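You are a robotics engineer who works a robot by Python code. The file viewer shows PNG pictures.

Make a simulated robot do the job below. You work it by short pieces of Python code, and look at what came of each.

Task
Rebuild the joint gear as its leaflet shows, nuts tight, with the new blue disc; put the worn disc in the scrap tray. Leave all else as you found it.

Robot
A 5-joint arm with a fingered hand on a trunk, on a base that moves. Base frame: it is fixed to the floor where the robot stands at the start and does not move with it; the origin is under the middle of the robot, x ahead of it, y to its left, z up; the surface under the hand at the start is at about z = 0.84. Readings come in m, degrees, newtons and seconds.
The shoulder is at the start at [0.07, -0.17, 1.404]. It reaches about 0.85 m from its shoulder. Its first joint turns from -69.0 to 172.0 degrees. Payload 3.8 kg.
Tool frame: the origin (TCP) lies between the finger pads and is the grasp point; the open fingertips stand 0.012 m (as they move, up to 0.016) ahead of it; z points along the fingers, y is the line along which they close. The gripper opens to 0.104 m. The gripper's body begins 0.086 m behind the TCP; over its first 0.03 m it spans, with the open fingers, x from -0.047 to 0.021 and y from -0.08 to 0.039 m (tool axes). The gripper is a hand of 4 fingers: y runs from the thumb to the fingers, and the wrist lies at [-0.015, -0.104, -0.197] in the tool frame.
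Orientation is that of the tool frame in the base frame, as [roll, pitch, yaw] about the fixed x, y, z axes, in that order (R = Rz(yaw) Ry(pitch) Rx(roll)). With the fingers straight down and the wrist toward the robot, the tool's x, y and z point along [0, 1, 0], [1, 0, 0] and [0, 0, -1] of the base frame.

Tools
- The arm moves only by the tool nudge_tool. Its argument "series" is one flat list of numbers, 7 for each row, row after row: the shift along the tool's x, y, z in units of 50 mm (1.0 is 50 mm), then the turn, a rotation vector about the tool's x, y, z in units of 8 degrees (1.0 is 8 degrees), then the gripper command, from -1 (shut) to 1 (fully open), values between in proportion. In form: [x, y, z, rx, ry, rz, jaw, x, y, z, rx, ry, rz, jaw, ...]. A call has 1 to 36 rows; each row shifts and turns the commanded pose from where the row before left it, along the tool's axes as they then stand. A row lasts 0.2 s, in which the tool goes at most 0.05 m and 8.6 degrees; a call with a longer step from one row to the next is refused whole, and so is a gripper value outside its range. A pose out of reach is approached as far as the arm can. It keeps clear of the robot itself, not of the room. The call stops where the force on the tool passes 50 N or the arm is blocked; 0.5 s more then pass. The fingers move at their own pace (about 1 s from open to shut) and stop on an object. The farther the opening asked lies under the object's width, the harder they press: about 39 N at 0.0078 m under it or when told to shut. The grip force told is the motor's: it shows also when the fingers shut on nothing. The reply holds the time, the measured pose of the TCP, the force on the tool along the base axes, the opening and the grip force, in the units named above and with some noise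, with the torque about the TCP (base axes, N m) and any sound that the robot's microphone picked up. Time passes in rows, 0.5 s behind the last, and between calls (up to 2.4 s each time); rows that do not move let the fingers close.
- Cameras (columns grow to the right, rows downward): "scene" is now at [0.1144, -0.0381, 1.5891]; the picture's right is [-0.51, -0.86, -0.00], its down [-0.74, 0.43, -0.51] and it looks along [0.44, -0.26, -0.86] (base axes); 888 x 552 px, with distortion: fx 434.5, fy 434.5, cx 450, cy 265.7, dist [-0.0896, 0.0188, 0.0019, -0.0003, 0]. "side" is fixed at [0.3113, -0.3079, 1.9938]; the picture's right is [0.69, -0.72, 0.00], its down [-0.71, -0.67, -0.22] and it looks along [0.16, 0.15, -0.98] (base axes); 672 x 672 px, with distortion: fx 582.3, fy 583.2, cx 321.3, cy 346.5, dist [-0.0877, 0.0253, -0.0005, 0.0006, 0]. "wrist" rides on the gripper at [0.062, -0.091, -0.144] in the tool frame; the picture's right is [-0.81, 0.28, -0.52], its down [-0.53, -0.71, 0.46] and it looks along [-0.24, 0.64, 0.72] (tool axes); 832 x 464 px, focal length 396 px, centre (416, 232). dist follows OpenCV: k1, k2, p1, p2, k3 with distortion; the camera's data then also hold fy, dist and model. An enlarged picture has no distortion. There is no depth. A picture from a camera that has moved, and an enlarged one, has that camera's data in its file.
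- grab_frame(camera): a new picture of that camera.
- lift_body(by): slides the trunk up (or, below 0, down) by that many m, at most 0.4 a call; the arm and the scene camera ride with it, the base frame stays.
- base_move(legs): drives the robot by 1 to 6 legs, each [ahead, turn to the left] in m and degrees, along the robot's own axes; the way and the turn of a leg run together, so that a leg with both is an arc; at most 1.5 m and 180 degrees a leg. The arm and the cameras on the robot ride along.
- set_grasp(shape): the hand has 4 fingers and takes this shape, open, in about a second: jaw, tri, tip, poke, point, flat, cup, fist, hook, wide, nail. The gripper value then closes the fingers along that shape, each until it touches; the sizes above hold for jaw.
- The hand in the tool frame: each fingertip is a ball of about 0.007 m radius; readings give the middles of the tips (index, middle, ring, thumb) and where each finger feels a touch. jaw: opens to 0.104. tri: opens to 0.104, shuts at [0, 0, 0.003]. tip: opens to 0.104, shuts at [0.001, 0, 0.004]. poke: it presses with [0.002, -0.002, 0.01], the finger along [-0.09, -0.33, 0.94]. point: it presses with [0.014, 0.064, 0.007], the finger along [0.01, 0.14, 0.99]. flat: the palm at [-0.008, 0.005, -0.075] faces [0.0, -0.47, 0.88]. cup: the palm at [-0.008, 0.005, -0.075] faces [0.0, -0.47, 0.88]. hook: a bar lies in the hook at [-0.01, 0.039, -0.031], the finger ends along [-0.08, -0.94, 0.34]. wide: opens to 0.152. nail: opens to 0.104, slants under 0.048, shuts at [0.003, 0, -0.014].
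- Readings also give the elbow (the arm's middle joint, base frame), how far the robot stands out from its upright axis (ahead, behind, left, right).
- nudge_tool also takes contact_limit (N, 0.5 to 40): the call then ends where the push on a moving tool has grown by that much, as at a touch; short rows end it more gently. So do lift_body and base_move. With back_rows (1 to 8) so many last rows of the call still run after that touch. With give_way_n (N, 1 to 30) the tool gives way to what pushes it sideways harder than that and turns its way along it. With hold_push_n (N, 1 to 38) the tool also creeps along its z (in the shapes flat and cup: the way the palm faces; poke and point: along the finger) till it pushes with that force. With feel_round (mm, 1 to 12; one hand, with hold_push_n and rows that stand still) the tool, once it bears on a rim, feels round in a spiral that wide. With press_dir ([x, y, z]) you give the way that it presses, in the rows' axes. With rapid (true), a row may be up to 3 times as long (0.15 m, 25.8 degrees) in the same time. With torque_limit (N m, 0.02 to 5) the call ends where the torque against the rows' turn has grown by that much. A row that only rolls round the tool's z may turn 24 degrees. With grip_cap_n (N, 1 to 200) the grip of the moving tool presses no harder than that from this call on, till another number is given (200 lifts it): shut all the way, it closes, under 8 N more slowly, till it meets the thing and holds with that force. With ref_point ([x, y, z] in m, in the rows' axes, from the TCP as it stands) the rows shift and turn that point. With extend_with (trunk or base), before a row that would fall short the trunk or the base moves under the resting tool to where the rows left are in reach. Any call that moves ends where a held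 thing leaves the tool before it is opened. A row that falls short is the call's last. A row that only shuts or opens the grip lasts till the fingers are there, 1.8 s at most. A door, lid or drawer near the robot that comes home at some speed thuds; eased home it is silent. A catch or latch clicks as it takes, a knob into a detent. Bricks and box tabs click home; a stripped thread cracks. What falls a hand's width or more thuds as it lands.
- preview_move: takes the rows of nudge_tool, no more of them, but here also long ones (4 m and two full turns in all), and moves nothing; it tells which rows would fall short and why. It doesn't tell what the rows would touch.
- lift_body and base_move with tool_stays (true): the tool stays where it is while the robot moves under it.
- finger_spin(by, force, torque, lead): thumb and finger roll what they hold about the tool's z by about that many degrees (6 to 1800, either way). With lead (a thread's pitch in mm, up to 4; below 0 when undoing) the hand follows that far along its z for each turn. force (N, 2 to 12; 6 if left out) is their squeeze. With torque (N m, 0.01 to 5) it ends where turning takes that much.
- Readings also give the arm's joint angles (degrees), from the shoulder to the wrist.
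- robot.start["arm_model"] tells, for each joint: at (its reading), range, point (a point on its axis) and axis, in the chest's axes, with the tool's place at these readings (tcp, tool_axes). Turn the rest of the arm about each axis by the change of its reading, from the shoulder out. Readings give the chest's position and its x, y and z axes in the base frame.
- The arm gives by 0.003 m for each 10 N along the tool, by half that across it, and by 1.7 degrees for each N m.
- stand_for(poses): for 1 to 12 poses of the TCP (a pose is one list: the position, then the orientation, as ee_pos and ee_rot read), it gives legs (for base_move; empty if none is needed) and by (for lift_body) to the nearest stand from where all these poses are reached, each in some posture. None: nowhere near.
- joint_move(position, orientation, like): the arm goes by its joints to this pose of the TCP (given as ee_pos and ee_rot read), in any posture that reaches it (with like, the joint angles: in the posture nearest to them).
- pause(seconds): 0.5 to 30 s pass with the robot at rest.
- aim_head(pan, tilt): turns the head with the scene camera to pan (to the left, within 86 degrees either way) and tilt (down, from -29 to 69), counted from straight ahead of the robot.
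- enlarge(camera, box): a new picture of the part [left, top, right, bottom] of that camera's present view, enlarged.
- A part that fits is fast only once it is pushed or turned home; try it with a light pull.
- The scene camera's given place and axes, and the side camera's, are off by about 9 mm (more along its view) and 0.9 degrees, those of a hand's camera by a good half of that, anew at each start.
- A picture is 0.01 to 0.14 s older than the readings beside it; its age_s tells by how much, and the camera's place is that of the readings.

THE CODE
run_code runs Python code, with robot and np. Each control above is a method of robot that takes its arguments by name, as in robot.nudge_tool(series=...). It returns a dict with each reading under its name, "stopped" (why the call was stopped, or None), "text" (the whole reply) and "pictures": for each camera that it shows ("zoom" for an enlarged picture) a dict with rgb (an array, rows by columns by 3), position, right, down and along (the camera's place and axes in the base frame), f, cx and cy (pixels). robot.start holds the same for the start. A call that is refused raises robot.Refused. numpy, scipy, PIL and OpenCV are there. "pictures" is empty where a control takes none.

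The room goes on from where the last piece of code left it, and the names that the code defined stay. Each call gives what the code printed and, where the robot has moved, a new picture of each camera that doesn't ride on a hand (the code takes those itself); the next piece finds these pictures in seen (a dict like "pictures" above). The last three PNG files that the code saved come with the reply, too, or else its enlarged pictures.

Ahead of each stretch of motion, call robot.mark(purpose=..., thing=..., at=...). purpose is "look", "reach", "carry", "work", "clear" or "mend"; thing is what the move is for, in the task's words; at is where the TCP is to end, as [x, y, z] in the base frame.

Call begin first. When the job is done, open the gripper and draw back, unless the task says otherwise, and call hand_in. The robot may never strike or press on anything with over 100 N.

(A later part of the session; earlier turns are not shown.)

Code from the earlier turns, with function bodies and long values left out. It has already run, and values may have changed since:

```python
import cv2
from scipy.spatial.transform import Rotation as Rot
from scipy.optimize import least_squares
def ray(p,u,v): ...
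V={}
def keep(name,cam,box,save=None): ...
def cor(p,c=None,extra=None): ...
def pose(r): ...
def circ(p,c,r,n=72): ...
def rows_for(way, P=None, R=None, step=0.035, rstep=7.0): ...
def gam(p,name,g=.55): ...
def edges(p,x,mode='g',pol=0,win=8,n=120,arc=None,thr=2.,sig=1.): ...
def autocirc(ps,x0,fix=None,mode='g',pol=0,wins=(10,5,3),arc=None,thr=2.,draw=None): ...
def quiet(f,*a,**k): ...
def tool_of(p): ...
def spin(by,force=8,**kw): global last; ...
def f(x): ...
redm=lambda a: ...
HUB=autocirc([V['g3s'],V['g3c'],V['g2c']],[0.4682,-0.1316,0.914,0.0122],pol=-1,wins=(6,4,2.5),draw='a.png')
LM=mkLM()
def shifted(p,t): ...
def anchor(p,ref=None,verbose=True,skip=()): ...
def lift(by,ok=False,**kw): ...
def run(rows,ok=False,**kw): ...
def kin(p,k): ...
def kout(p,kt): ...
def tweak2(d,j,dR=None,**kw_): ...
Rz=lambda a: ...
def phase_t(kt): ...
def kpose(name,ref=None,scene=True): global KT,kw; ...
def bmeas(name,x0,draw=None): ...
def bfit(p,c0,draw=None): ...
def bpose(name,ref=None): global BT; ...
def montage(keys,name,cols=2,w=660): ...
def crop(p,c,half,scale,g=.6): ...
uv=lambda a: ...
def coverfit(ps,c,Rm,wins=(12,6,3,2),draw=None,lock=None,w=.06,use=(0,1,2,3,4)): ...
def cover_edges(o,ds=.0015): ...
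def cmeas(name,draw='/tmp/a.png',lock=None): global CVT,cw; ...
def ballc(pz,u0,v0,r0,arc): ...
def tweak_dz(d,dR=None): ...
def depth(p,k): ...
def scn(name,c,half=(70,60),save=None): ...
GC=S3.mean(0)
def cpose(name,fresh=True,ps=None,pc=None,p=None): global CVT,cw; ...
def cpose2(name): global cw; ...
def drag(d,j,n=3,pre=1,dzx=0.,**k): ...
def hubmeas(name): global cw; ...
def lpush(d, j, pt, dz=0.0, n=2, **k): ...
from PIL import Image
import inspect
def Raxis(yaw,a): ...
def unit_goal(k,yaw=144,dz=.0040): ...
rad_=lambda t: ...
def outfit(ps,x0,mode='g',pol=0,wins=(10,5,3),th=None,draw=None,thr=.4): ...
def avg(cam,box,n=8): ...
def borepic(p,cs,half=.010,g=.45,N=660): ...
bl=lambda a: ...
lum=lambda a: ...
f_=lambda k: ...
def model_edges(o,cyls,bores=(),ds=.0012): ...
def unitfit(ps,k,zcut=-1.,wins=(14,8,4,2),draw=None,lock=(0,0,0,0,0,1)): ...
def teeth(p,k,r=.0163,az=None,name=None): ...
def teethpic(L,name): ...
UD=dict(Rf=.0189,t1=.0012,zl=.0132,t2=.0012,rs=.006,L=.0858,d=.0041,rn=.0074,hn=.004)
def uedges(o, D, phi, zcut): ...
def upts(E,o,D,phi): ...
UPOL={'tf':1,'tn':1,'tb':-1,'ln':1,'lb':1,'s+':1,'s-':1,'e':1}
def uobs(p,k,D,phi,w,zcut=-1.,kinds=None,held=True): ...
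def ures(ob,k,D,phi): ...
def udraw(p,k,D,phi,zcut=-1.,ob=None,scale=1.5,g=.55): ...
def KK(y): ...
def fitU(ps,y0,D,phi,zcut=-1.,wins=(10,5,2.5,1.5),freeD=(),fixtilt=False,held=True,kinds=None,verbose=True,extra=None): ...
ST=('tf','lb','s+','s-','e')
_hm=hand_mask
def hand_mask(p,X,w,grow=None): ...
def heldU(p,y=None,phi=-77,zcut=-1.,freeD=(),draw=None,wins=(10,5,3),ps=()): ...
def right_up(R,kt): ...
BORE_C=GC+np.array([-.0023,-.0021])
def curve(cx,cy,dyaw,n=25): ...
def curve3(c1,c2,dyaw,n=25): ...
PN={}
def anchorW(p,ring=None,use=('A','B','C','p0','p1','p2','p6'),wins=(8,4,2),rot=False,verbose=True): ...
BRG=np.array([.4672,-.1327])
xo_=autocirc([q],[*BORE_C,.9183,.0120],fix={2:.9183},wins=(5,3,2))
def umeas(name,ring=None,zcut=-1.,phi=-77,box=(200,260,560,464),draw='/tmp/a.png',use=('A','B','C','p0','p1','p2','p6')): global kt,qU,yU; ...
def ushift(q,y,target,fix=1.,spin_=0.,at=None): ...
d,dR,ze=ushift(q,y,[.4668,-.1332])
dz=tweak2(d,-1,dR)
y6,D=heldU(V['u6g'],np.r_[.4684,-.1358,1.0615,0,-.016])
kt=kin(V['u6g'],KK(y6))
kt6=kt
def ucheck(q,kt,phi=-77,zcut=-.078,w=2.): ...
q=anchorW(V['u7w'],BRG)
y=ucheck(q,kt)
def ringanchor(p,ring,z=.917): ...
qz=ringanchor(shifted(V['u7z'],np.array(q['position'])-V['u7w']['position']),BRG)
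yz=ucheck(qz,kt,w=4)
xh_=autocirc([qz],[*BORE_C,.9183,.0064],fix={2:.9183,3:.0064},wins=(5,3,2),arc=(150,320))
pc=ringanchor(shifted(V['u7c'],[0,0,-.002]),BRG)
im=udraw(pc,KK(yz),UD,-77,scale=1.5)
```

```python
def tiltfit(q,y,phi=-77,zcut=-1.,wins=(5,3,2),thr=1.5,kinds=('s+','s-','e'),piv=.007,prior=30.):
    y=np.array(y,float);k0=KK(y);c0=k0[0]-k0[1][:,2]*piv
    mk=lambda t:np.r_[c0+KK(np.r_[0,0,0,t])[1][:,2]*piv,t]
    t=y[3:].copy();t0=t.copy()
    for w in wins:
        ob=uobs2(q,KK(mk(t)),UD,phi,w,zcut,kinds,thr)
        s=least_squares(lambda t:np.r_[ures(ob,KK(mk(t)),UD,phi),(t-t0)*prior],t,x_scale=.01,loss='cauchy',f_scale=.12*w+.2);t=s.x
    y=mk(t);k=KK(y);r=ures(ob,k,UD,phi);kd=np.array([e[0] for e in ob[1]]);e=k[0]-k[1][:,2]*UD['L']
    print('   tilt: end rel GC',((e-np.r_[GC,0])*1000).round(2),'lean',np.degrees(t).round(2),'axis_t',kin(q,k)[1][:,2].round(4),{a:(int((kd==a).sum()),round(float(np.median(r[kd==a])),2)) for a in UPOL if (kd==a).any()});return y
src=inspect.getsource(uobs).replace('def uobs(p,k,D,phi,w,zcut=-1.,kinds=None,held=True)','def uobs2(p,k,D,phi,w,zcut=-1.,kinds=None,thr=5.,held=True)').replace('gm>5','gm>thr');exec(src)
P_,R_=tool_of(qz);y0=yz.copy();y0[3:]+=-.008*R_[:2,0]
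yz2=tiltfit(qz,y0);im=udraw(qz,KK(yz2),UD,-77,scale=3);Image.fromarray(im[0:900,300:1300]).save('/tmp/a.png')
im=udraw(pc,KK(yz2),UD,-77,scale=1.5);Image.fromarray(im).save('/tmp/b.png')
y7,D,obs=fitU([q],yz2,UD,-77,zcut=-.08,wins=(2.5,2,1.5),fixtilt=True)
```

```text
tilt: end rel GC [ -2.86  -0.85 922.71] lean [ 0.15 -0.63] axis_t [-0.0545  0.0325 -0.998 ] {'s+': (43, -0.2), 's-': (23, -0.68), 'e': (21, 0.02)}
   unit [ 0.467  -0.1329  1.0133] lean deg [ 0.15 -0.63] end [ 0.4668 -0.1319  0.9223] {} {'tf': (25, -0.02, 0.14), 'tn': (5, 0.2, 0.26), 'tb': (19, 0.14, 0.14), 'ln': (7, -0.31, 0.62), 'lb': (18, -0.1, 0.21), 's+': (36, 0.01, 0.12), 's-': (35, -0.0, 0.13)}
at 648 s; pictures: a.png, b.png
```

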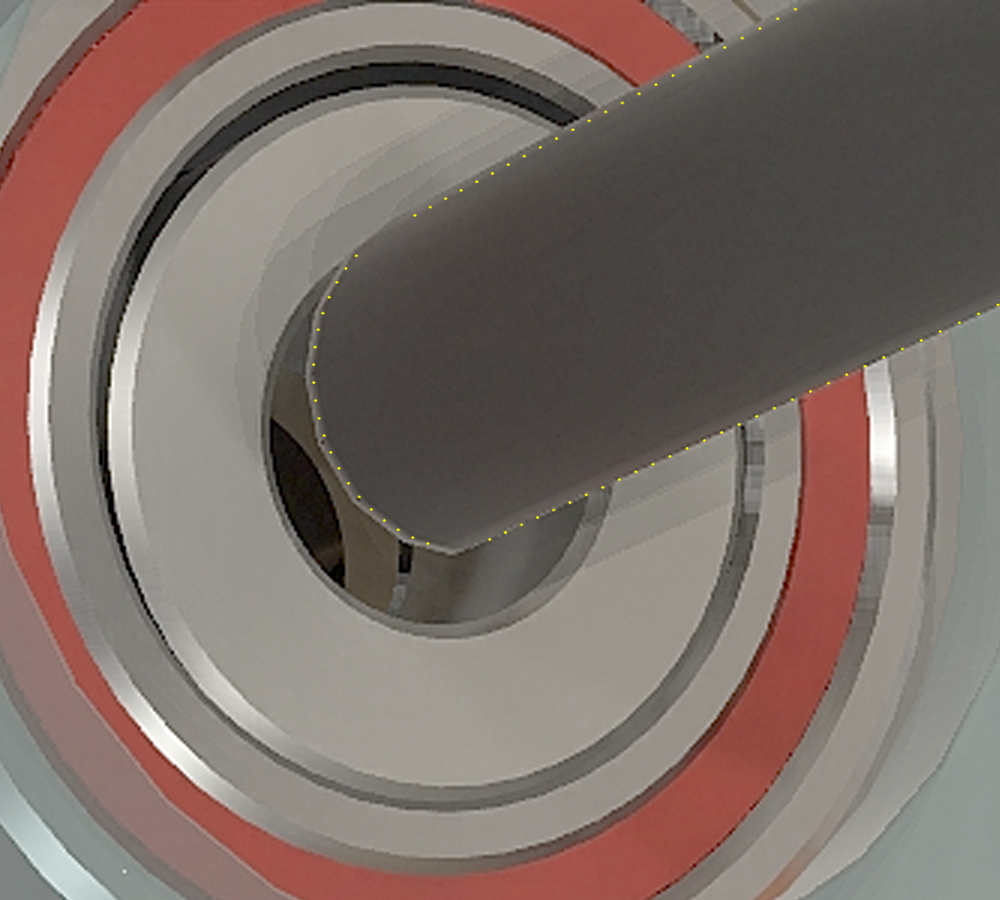

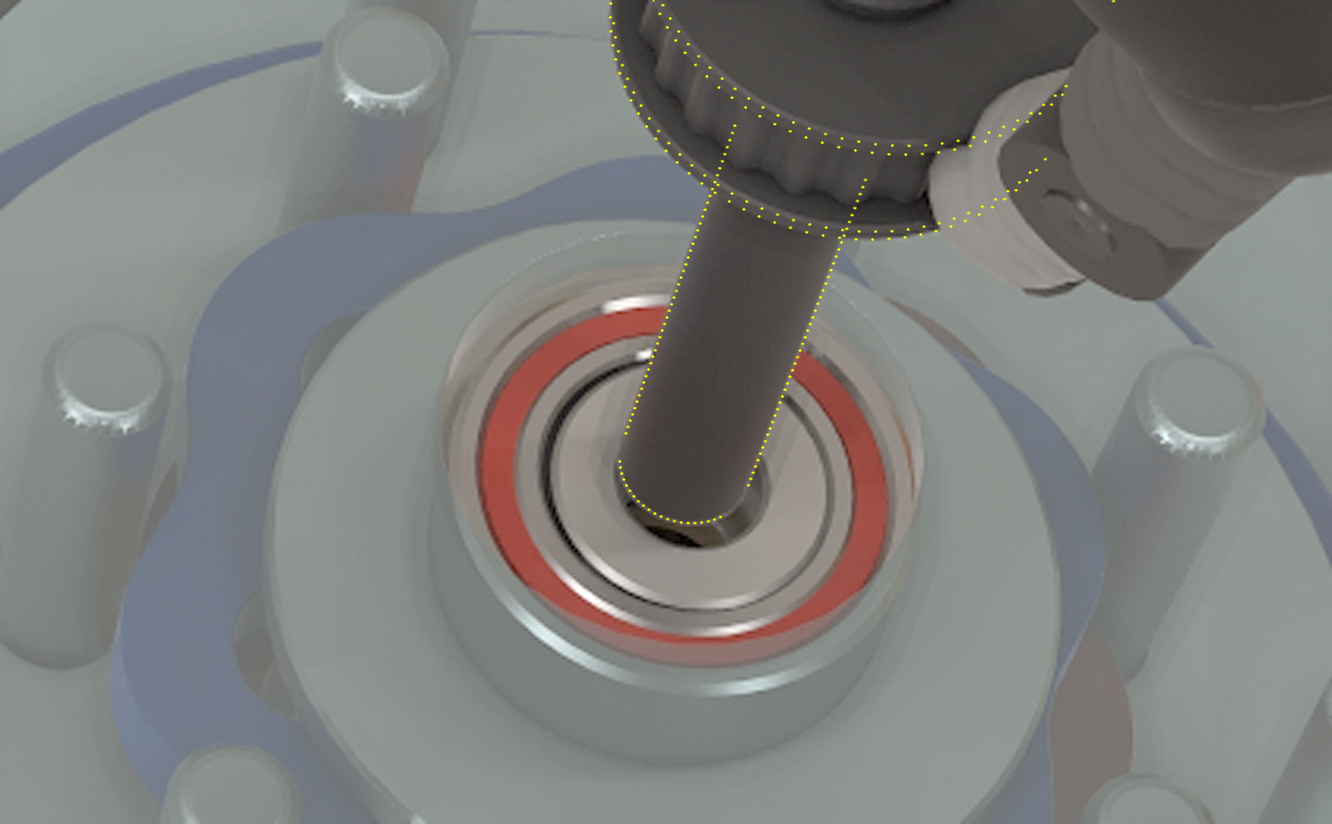

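```python
kt=kin(qz,KK(yz2))
def zmeas(name,ring=None,zcut=-1.,phi=-77,kinds=('s+','s-','e'),show=True,pre=0.):
    global kt,yU,qU,BRG
    p=keep(name,'wrist',(200,260,560,464));q=anchorW(p,ring,use=('B','p0','p1','p2','p3','p4','p5') if False else ('B','p0','p1','p2'),verbose=False);t=np.array(q['position'])-p['position']
    a=quiet(autocirc,[q],[*BRG,.917,.0151],fix={2:.917,3:.0151},mode=redm,pol=1,wins=(12,6,3,2))
    if ring is None: BRG=a[:2].copy()
    z=ringanchor(shifted(keep(name+'z','wrist',(325,340,445,430)),t),BRG)
    k=kout(q,kt);y=np.r_[k[0],k[1][0,2],k[1][1,2]];y[3:]+=-pre*tool_of(q)[1][:2,0]
    y,D,obs=fitU([q],y,UD,phi,zcut=max(zcut,-.078),wins=(5,2.5,1.5),kinds=('tf','lb','tb'),fixtilt=True,verbose=False);k=kout(z,kin(q,KK(y)));y=np.r_[k[0],k[1][0,2],k[1][1,2]]
    y=tiltfit(z,y,phi,zcut,kinds=kinds);kt=kin(z,KK(y));yU,qU=y,z
    hb=quiet(autocirc,[z],[*BRG,.9183,.0122],fix={2:.9183,3:.0122},wins=(8,4,2),arc=(70,290),pol=-1)
    k=KK(y);s=(k[0][2]-.9183)/k[1][2,2];ax=k[0]-k[1][:,2]*s
    print('   t',(t*1000).round(2),'bearing',((BRG-GC)*1000).round(2),'hub',((hb[:2]-GC)*1000).round(2),'axis at hub top',((ax[:2]-GC)*1000).round(2),'top',((k[0]-np.r_[GC,0])*1000).round(2),'c_t',kt[0].round(4))
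    if show: im=udraw(z,k,UD,phi,zcut,scale=2);Image.fromarray(im[:,:1300]).save('/tmp/a.png')
    return z,y
dz=tweak2([.00047,-.00175],-1)
z_,y=zmeas('u8',BRG,pre=.002)
```

```text
tweak2 dz mm -1.84
clock: 648.3 | ee_pos: [0.4678, -0.1341, 1.008] | ee_rot: [178.1, 2.6, 124.0] | wrist_force: [0.2, -0.3, -0.3] | moment: [0.0, -0.01, -0.01] | finger_gap: 0.0275 | grasp_force: 11.9 | fingertips: [[-0.0001, 0.0197, 0.004], [-0.0087, -0.004, -0.0586], [-0.0249, -0.0042, -0.0637], [-0.0001, -0.0224, 0.0034]] | touch: [[0.0006, 0.0158, 0.0021], -, -, [0.0003, -0.0183, 0.001]] | joint angles: [-51.0, 84.2, 0.0, 126.6, 0.0, -36.2, 79.5] | joints allow a turn about the tool's z of: [0.0, 0.0] | chest position: [0.0013, -0.001, 1.4272]
   tilt: end rel GC [ -1.84  -4.19 920.65] lean [-0.03 -0.27] axis_t [-0.0485  0.0312 -0.9983] {'s+': (45, 0.01), 's-': (32, -1.26), 'e': (21, -0.01)}
   t [-0.94  0.21 -0.65] bearing [-1.93 -1.77] hub [-2.81 -2.22] axis at hub top [-1.84 -4.18] top [  -1.89   -4.63 1011.65] c_t [-0.0015 -0.0003 -0.0048]
at 649 s; pictures: scene, side, a.png
```

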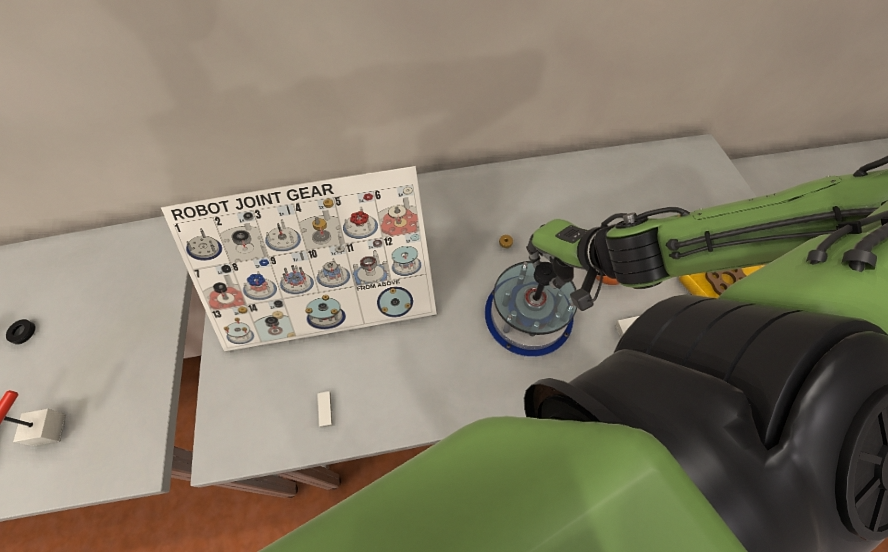

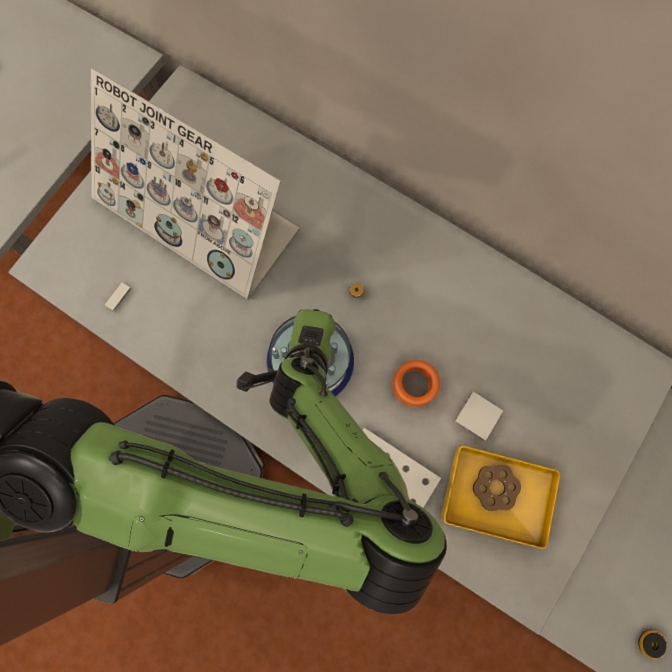

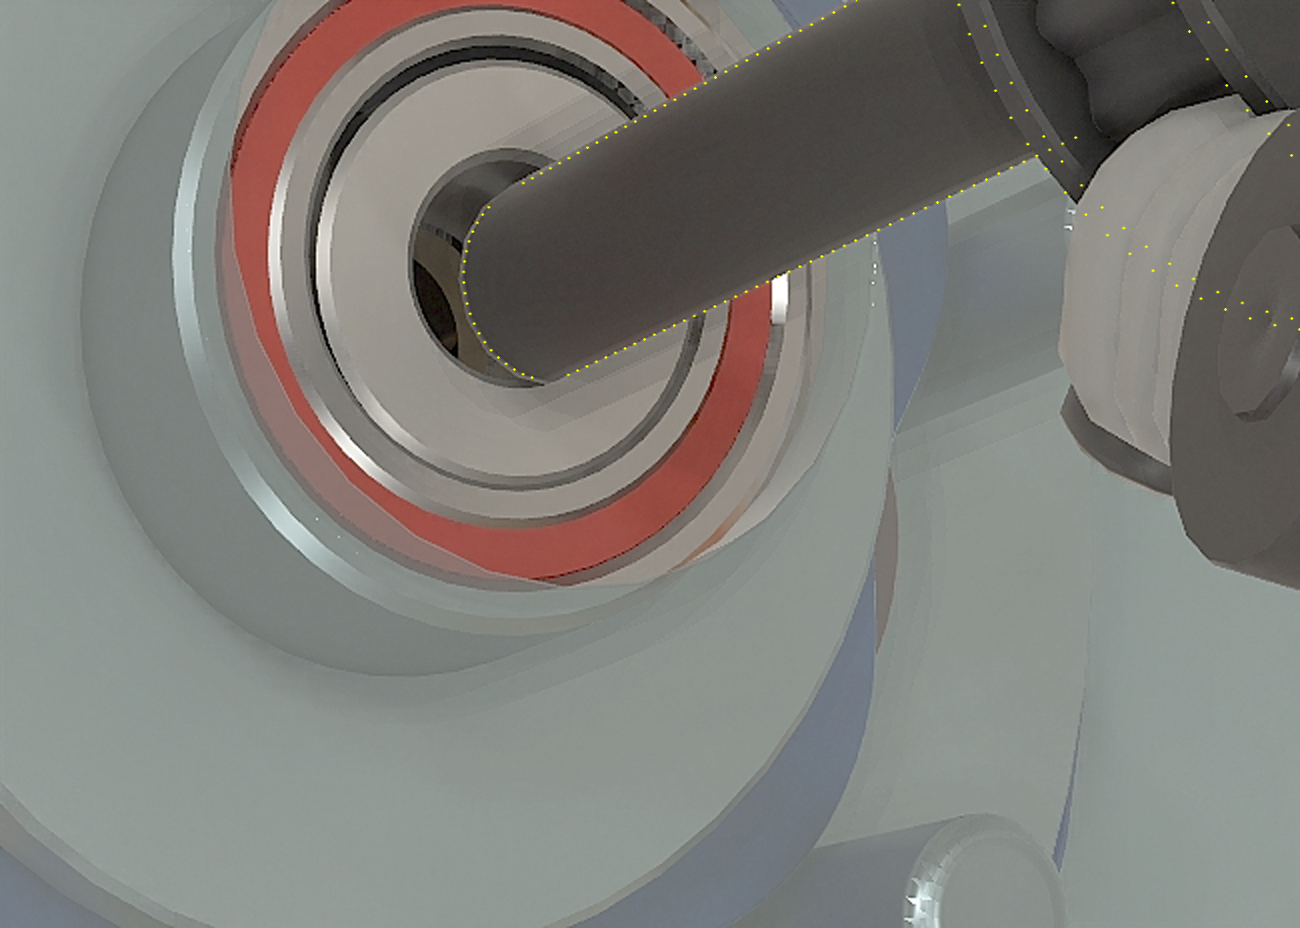

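```python
dz=tweak2([-.00055,.0018],-1)
z_,y=zmeas('u9',BRG)
```

```text
tweak2 dz mm 1.86
clock: 649.3 | ee_pos: [0.4674, -0.1307, 1.0104] | ee_rot: [178.0, 2.6, 124.0] | wrist_force: [-1.3, 0.1, -1.5] | moment: [0.01, 0.04, -0.01] | finger_gap: 0.0275 | grasp_force: 11.8 | fingertips: [[-0.0001, 0.0197, 0.004], [-0.0087, -0.004, -0.0586], [-0.0249, -0.0042, -0.0637], [-0.0001, -0.0224, 0.0034]] | touch: [[0.0002, 0.0163, 0.0016], -, -, [-0.0006, -0.0184, 0.0011]] | joint angles: [-51.0, 84.7, 0.0, 127.2, 0.0, -36.7, 79.9] | joints allow a turn about the tool's z of: [0.0, 0.0] | chest position: [0.0014, -0.0008, 1.4272]
   tilt: end rel GC [ -2.4   -2.12 922.06] lean [ 0.01 -0.22] axis_t [-0.0485  0.0326 -0.9983] {'s+': (43, -0.1), 's-': (32, -0.41), 'e': (21, -0.01)}
   t [-1.17 -0.3  -0.28] bearing [-1.93 -1.77] hub [-2.78 -2.08] axis at hub top [-2.4  -2.11] top [  -2.39   -2.47 1013.06] c_t [-0.0016 -0.0001 -0.0045]
at 649 s; pictures: scene, side, a.png
```

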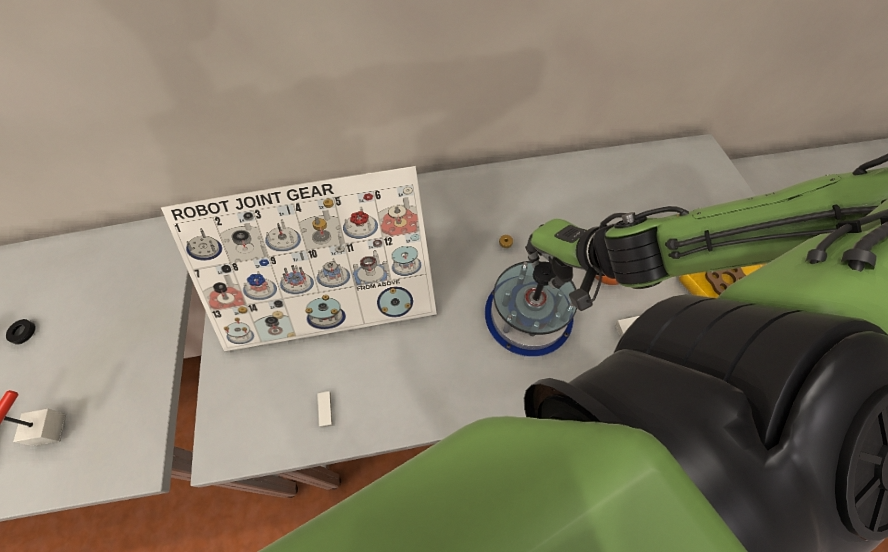

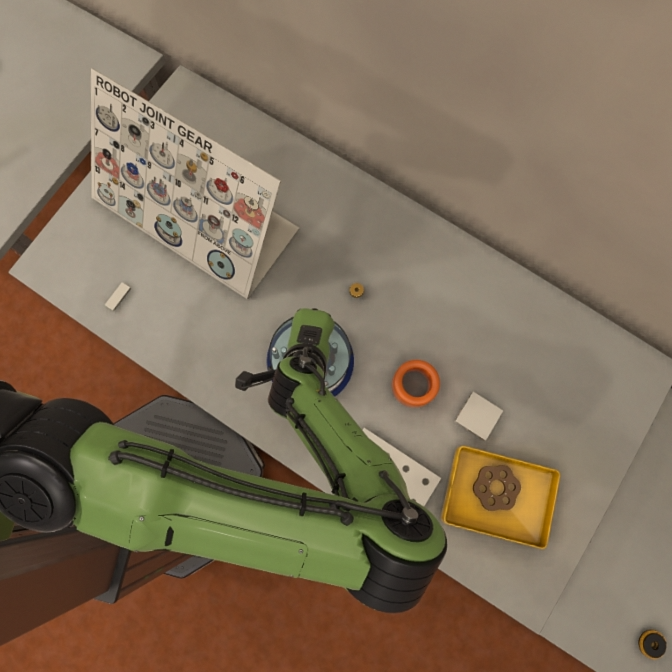

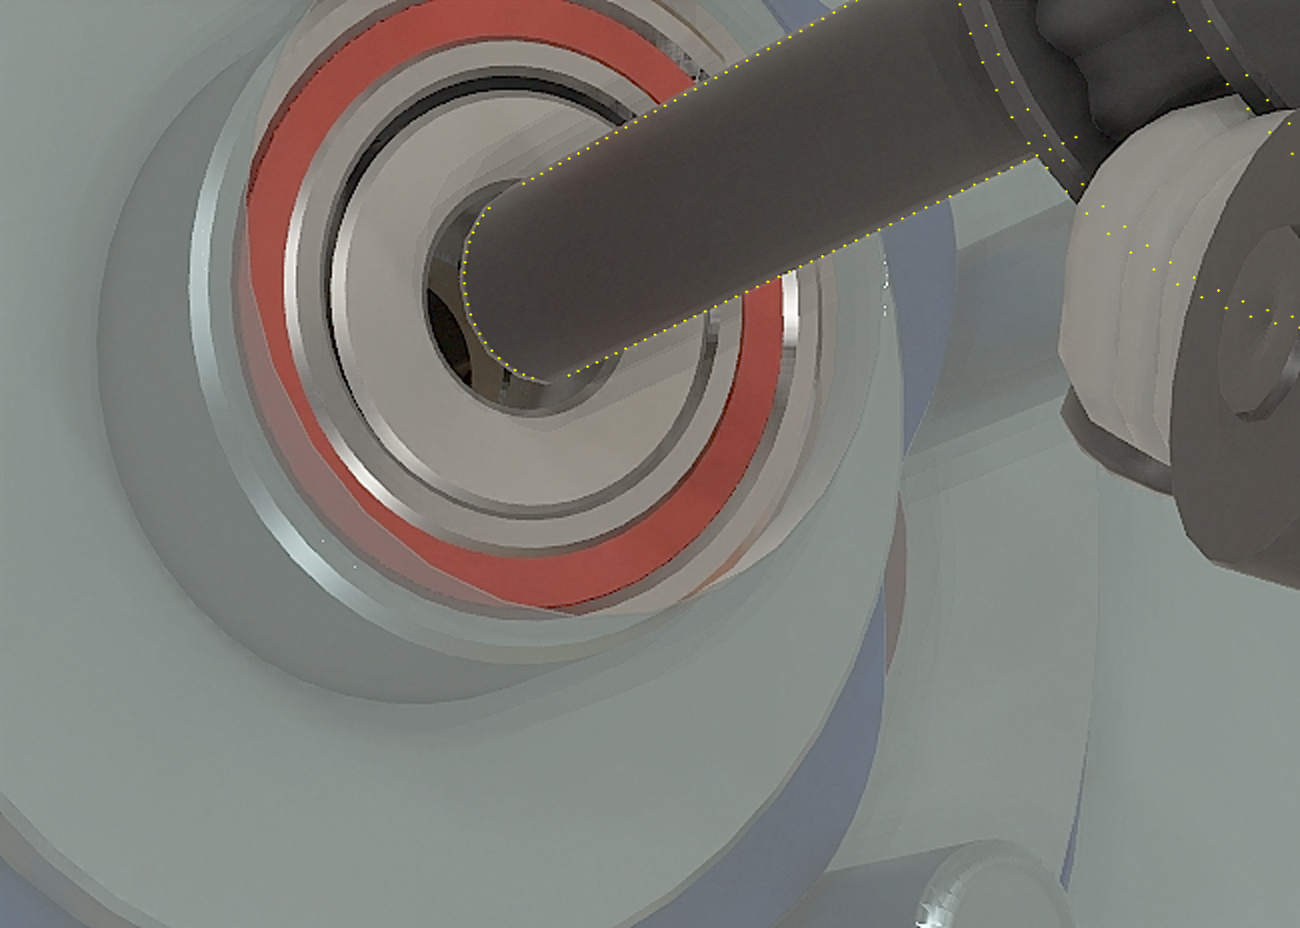

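```python
lift(-.0215,ok=True,contact_limit=2.5)
z_,y=zmeas('u10',None,zcut=-.066,kinds=('s+','s-'))
```

```text
clock: 651.3 | ee_pos: [0.4667, -0.1311, 0.9879] | ee_rot: [178.1, 2.6, 123.9] | wrist_force: [0.4, -0.5, -0.8] | moment: [0.0, 0.06, -0.02] | finger_gap: 0.0275 | grasp_force: 12.3 | fingertips: [[-0.0001, 0.0197, 0.004], [-0.0087, -0.004, -0.0586], [-0.0249, -0.0042, -0.0637], [-0.0001, -0.0224, 0.0034]] | touch: [[0.0017, 0.016, 0.0018], -, -, [0.0, -0.018, 0.0016]] | joint angles: [-51.0, 84.8, 0.0, 127.2, 0.0, -36.8, 80.0] | chest position: [0.0009, 0.0001, 1.4057]
   tilt: end rel GC [ -6.57  -1.8  902.6 ] lean [ 2.12 -0.37] axis_t [-0.0726  0.0608 -0.9955] {'s+': (25, 0.0), 's-': (13, -0.0)}
   t [-1.25 -1.56  0.86] bearing [-1.71 -2.05] hub [-2.63 -2.13] axis at hub top [-5.98 -1.9 ] top [ -3.2   -2.39 993.54] c_t [-0.0017  0.     -0.0046]
at 651 s; pictures: scene, side, a.png
```

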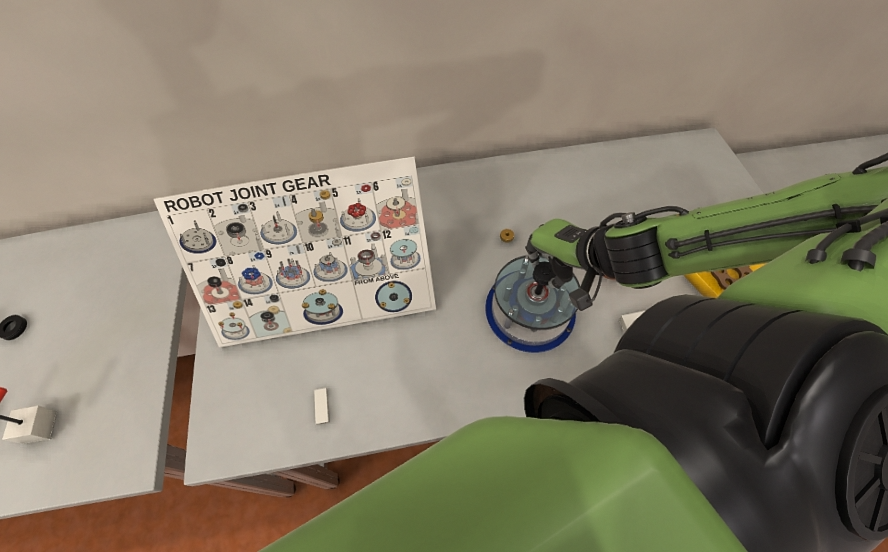

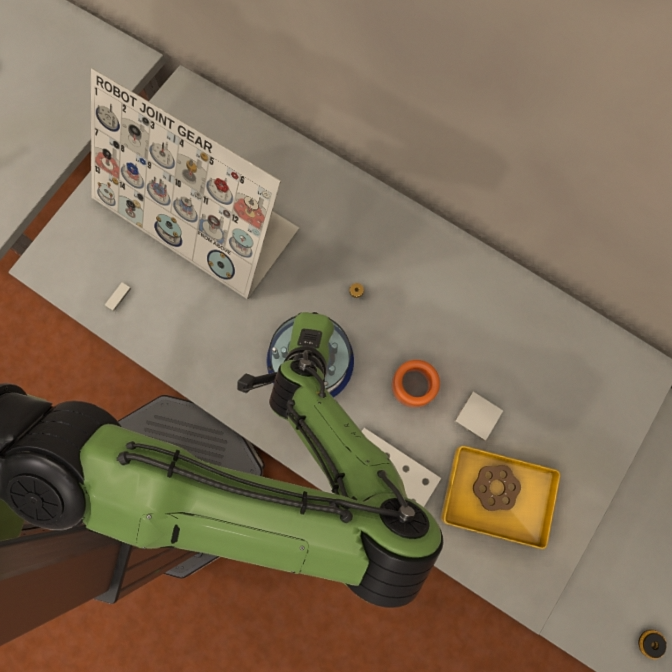

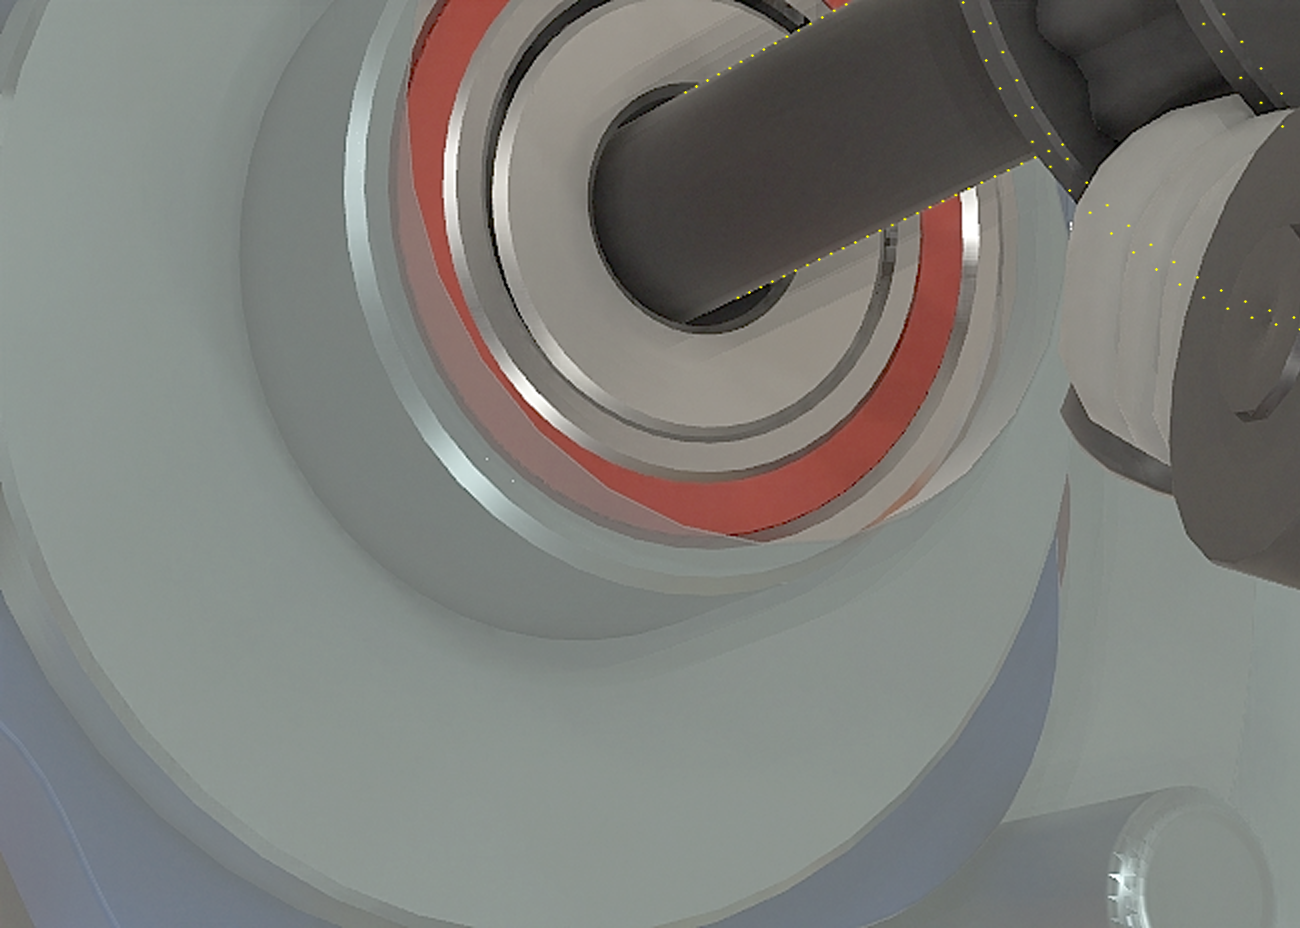

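```python
BRG=np.array([.4672,-.1327])
REFW=ringanchor(anchorW(V['u9'],BRG,use=('B','p0','p1','p2')),BRG)
def zmeas2(name,ref=None,take=True,skip=('p3','p4','p3b','C','s2'),show=True):
    global kt,yU,qU,BRG,HUB
    p=keep(name,'wrist',(200,260,560,464)) if take else V[name];q=anchor(p,REFW if ref is None else ref,skip=skip);t=np.array(q['position'])-p['position']
    z=shifted(keep(name+'z','wrist',(325,300,465,430)) if take else V[name+'z'],t)
    a=quiet(autocirc,[z],[*BRG,.917,.0151],fix={2:.917,3:.0151},mode=redm,pol=1,wins=(24,12,6,3));BRG=a[:2].copy()
    hb=quiet(autocirc,[z],[*(BRG-.0003),.9183,.0066],fix={2:.9183,3:.0066},wins=(10,5,2),arc=(95,275),pol=1);HUB=hb[:2].copy()
    k=kout(q,kt);y=np.r_[k[0],k[1][0,2],k[1][1,2]];zc=max(-.078,.9183-k[0][2]+.004)
    y,D,obs=fitU([q,z],y,UD,-77,zcut=zc,wins=(6,3,2,1.5),kinds=('tf','lb','tb','s+','s-'),verbose=False)
    k=KK(y);kt2=kin(q,k);s=(k[0][2]-.9183)/k[1][2,2];ax=k[0]-k[1][:,2]*s;e=k[0]-k[1][:,2]*UD['L'];yU,qU=y,q;kt=kt2
    print('   bearing',((BRG-GC)*1000).round(2),'hub',((HUB-GC)*1000).round(2),'| axis at hub',((ax[:2]-GC)*1000).round(2),'top',((k[0]-np.r_[GC,0])*1000).round(2),'end',((e-np.r_[GC,0])*1000).round(2),'lean',np.degrees(y[3:]).round(2),'| in tool',kt[0].round(4),kt[1][:,2].round(4))
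    if show:
        im=udraw(z,k,UD,-77,zc,scale=1.5)
        for c,r in ((np.r_[BRG,.917],.0151),(np.r_[HUB,.9183],.0066)):
            for u in circ(z,c,r,40): cv2.circle(im,tuple(int(round(((a+.5)*1.5-.5)*16)) for a in u),14,(0,255,0),-1,cv2.LINE_AA,4)
        Image.fromarray(im).save('/tmp/a.png')
    return q,y
kt=(np.array([-.0016,-.0002,-.0046]),kt6[1])
q,y=zmeas2('u9',take=False);q,y=zmeas2('u10b');gam(V['u10b'],'/tmp/b.png',.7)
```

```text
t mm [-1.17 -0.3  -0.28] rot [ 0. -0.  0.] [(24, 30), (3, 21), (7, 18), (16, 27), (46, 52), (30, 53)]
   anchor t [-1.12 -0.37 -0.3 ] TCP [ 0.4662 -0.1323  1.0085] [('B', 1.0, 0.0), ('Bs', 1.0, 0.0), ('Bb', 1.0, 0.01), ('p1', 1.0, 0.0), ('p2', 1.0, 0.0)]
   bearing [-1.87 -1.94] hub [-2.37 -2.19] | axis at hub [-3.2  -2.14] top [  -2.57   -2.67 1013.39] end [ -3.17  -2.17 922.4 ] lean [ 0.38 -0.32] | in tool [-0.0015 -0.0003 -0.0049] [-0.0535  0.037  -0.9979]
   anchor t [-0.42 -1.27 -0.74] TCP [ 0.466  -0.1322  0.9872] [('B', 0.88, 0.05), ('Bs', 0.85, 0.05), ('p1', 0.84, 0.03), ('p2', 0.96, 0.02)]
   bearing [-1.73 -1.89] hub [-2.4  -2.64] | axis at hub [-3.13 -2.28] top [ -2.81  -2.66 992.23] end [ -3.2   -2.2  901.23] lean [ 0.25 -0.29] | in tool [-0.0015 -0.0004 -0.0049] [-0.0532  0.0345 -0.998 ]
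at 651 s; pictures: a.png, b.png
```

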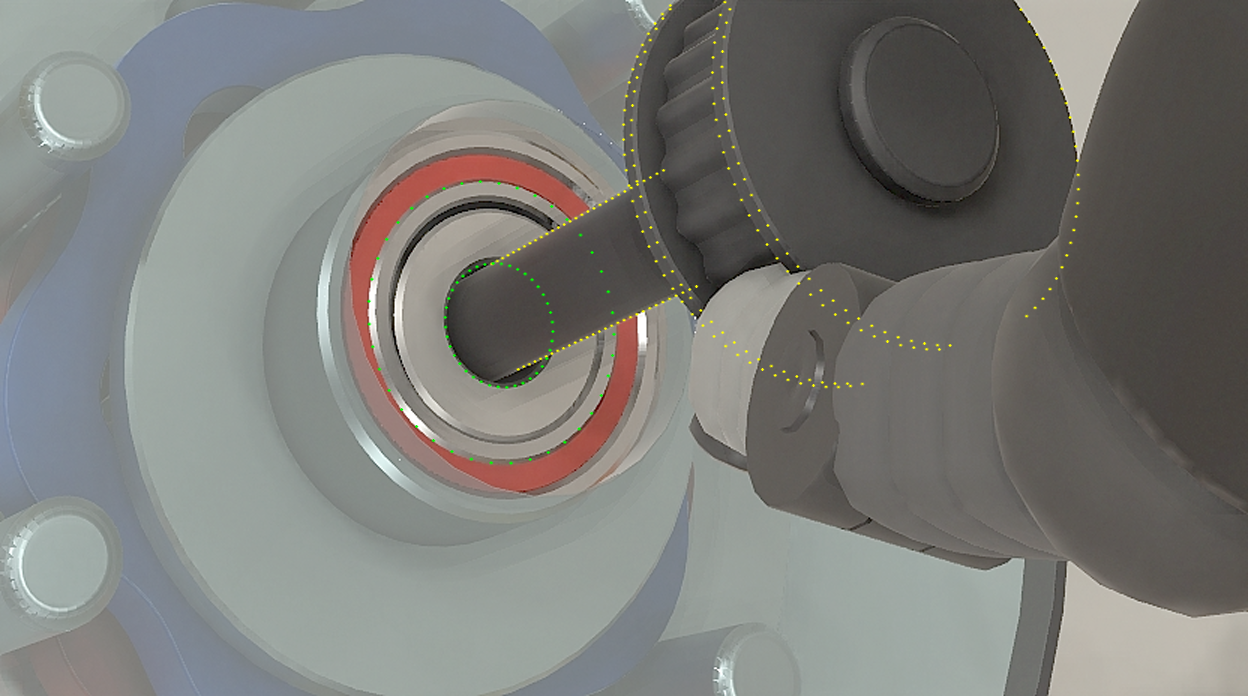

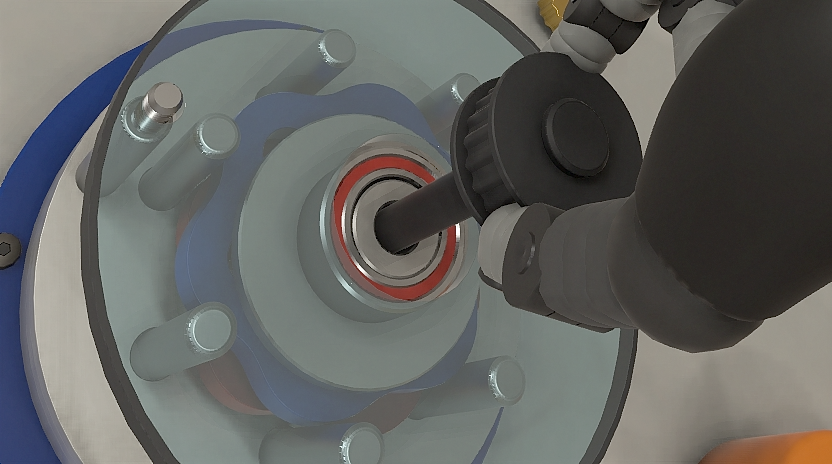

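```python
robot.mark(purpose='work',thing='shaft into the cams',at=[float(GC[0]),float(GC[1]),.93])
dz=tweak2([.0020,.0005],-1)
q,y=zmeas2('u11');gam(scn('u11c',[*GC,.91],(55,45)),'/tmp/b.png',.7)
```

```text
tweak2 dz mm 1.32
clock: 651.9 | ee_pos: [0.4693, -0.1303, 0.9882] | ee_rot: [178.1, 2.6, 123.9] | wrist_force: [-0.5, -1.3, -1.0] | moment: [-0.01, 0.04, -0.04] | finger_gap: 0.0275 | grasp_force: 12.3 | fingertips: [[-0.0001, 0.0197, 0.004], [-0.0087, -0.004, -0.0586], [-0.0249, -0.0042, -0.0637], [-0.0001, -0.0224, 0.0034]] | touch: [[0.0006, 0.0161, 0.0022], -, -, [0.0006, -0.0182, 0.0018]] | joint angles: [-51.0, 85.4, 0.0, 127.1, 0.0, -36.7, 80.7] | joints allow a turn about the tool's z of: [0.0, 0.0] | chest position: [0.0006, -0.0001, 1.4057]
   anchor t [-0.2  -0.54  0.52] TCP [ 0.4674 -0.1317  0.9889] [('B', 0.89, 0.08), ('Bs', 0.87, 0.04), ('Bb', 0.87, 1.71), ('p1', 0.84, 0.06), ('p2', 0.96, 0.09)]
   bearing [-1.68 -1.98] hub [-2.18 -2.34] | axis at hub [-2.46 -2.12] top [ -1.49  -2.1  993.94] end [ -2.66  -2.12 902.95] lean [0.74 0.01] | in tool [-0.0015 -0.0004 -0.005 ] [-0.0519  0.045  -0.9976]
at 652 s; pictures: scene, side, a.png, b.png
```

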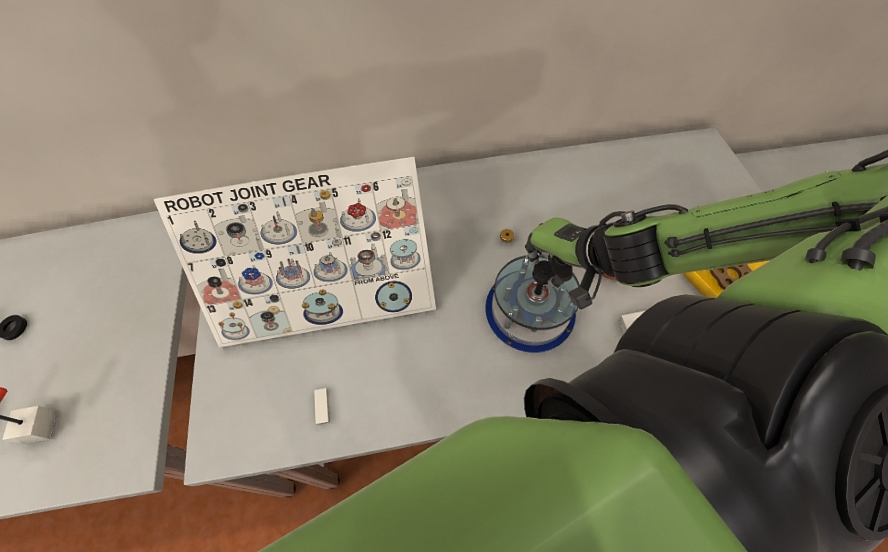

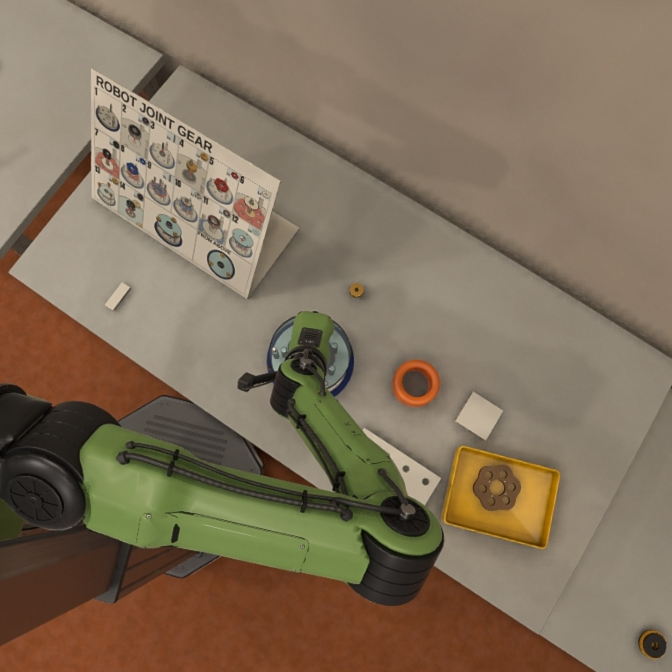

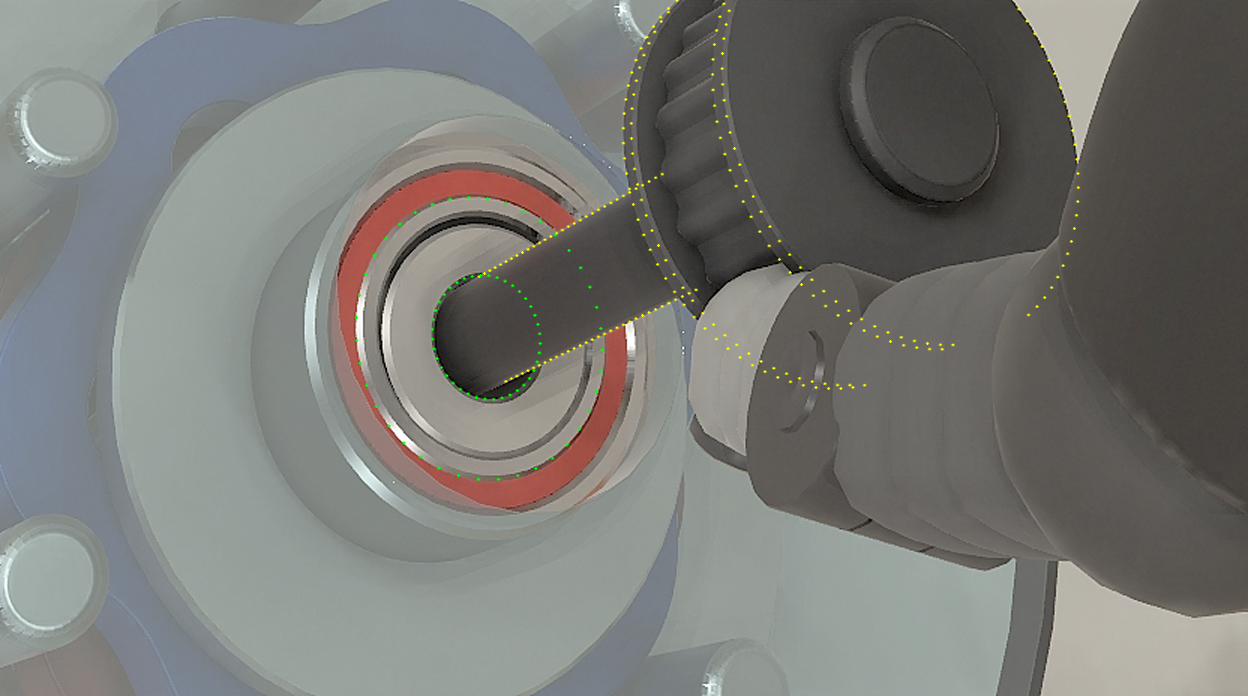

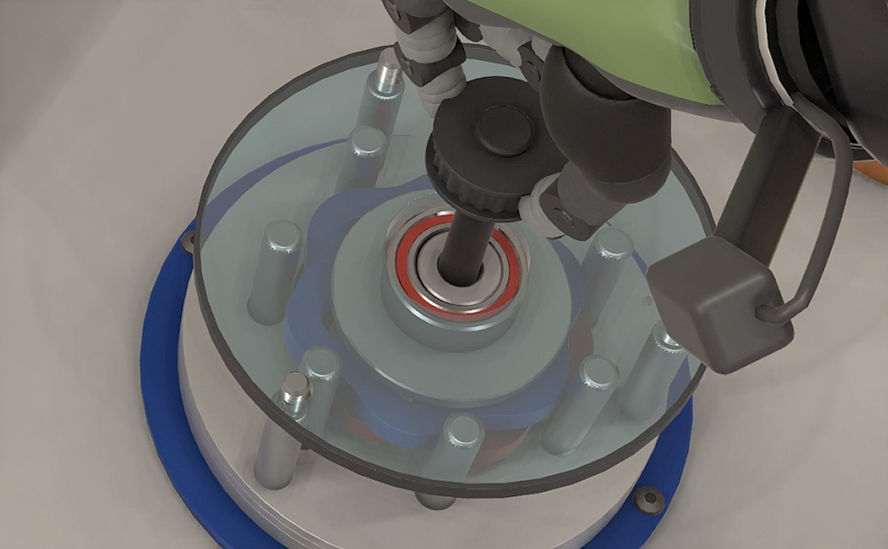

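```python
def Rxy(ex,ey):
    # turn about the pinch that swings the shaft's end by (ex,ey) degrees toward +x,+y
    return Rot.from_rotvec(np.radians([ey,-ex,0])).as_matrix()
for d,e in (((.001,0),(0,0)),((0,.001),(0,0)),((0,0),(1,0)),((0,0),(0,1))): print(d,e,tweak_dz(d,Rxy(*e)))
print(Rxy(1,0)@[0,0,-1],Rxy(0,1)@[0,0,-1])
```

```text
(0.001, 0) (0, 0) (0.0003673594079511844, 1.6303549661500422e-13)
(0, 0.001) (0, 0) (0.0011443789877270127, 3.0789197471264955e-12)
(0, 0) (1, 0) (-0.0005191564278370642, 1.7612696459221103e-13)
(0, 0) (0, 1) (-0.003022292658221737, 2.1379687663083214e-13)
[ 0.0175  0.     -0.9998] [ 0.      0.0175 -0.9998]
at 652 s; pictures: none, as the robot has not moved
```

```python
def tw(d,e=(0,0),j=-1,still=0,sp=0.,**k):
    dR=Rz(sp)@Rxy(*e);dz,err=tweak_dz(d,dR);P,R=pose(last);rows=rows_for([(P+[d[0],d[1],dz],dR@R,j)],P,R)+[[0,0,0,0,0,0,j]]*still;print('   dz mm',round(dz*1000,2));run(rows,**k);return dz
tw((.0010,.0002),(1.2,.1),still=2)
q,y=zmeas2('u12')
```

```text
dz mm -0.35
clock: 652.5 | ee_pos: [0.4706, -0.1313, 0.9887] | ee_rot: [177.2, 3.5, 123.8] | wrist_force: [-1.2, -0.9, -1.2] | mean force: [-1.2, -0.84, -1.04] | moment: [0.0, 0.08, -0.01] | finger_gap: 0.0275 | grasp_force: 12.2 | fingertips: [[-0.0001, 0.0197, 0.004], [-0.0087, -0.004, -0.0586], [-0.0249, -0.0042, -0.0637], [-0.0001, -0.0224, 0.0034]] | touch: [[0.0008, 0.0159, 0.0011], -, -, [0.0, -0.0179, 0.0015]] | joint angles: [-50.2, 83.8, 0.0, 127.5, 0.0, -37.7, 78.6] | joints allow a turn about the tool's z of: [0.0, 0.0] | chest position: [-0.0007, -0.001, 1.4042]
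   anchor t [-1.48  0.78 -0.36] TCP [ 0.4686 -0.1313  0.9887] [('B', 0.89, 0.06), ('Bs', 0.83, 0.03), ('p1', 0.85, 0.01), ('p2', 0.97, 0.04)]
   bearing [-0.56 -1.04] hub [-1.01 -1.32] | axis at hub [-1.23 -1.12] top [ -0.41  -1.83 993.75] end [ -1.4   -0.97 902.76] lean [ 0.62 -0.54] | in tool [-0.0016 -0.0004 -0.005 ] [-0.0733  0.0506 -0.996 ]
at 653 s; pictures: scene, side, a.png
```

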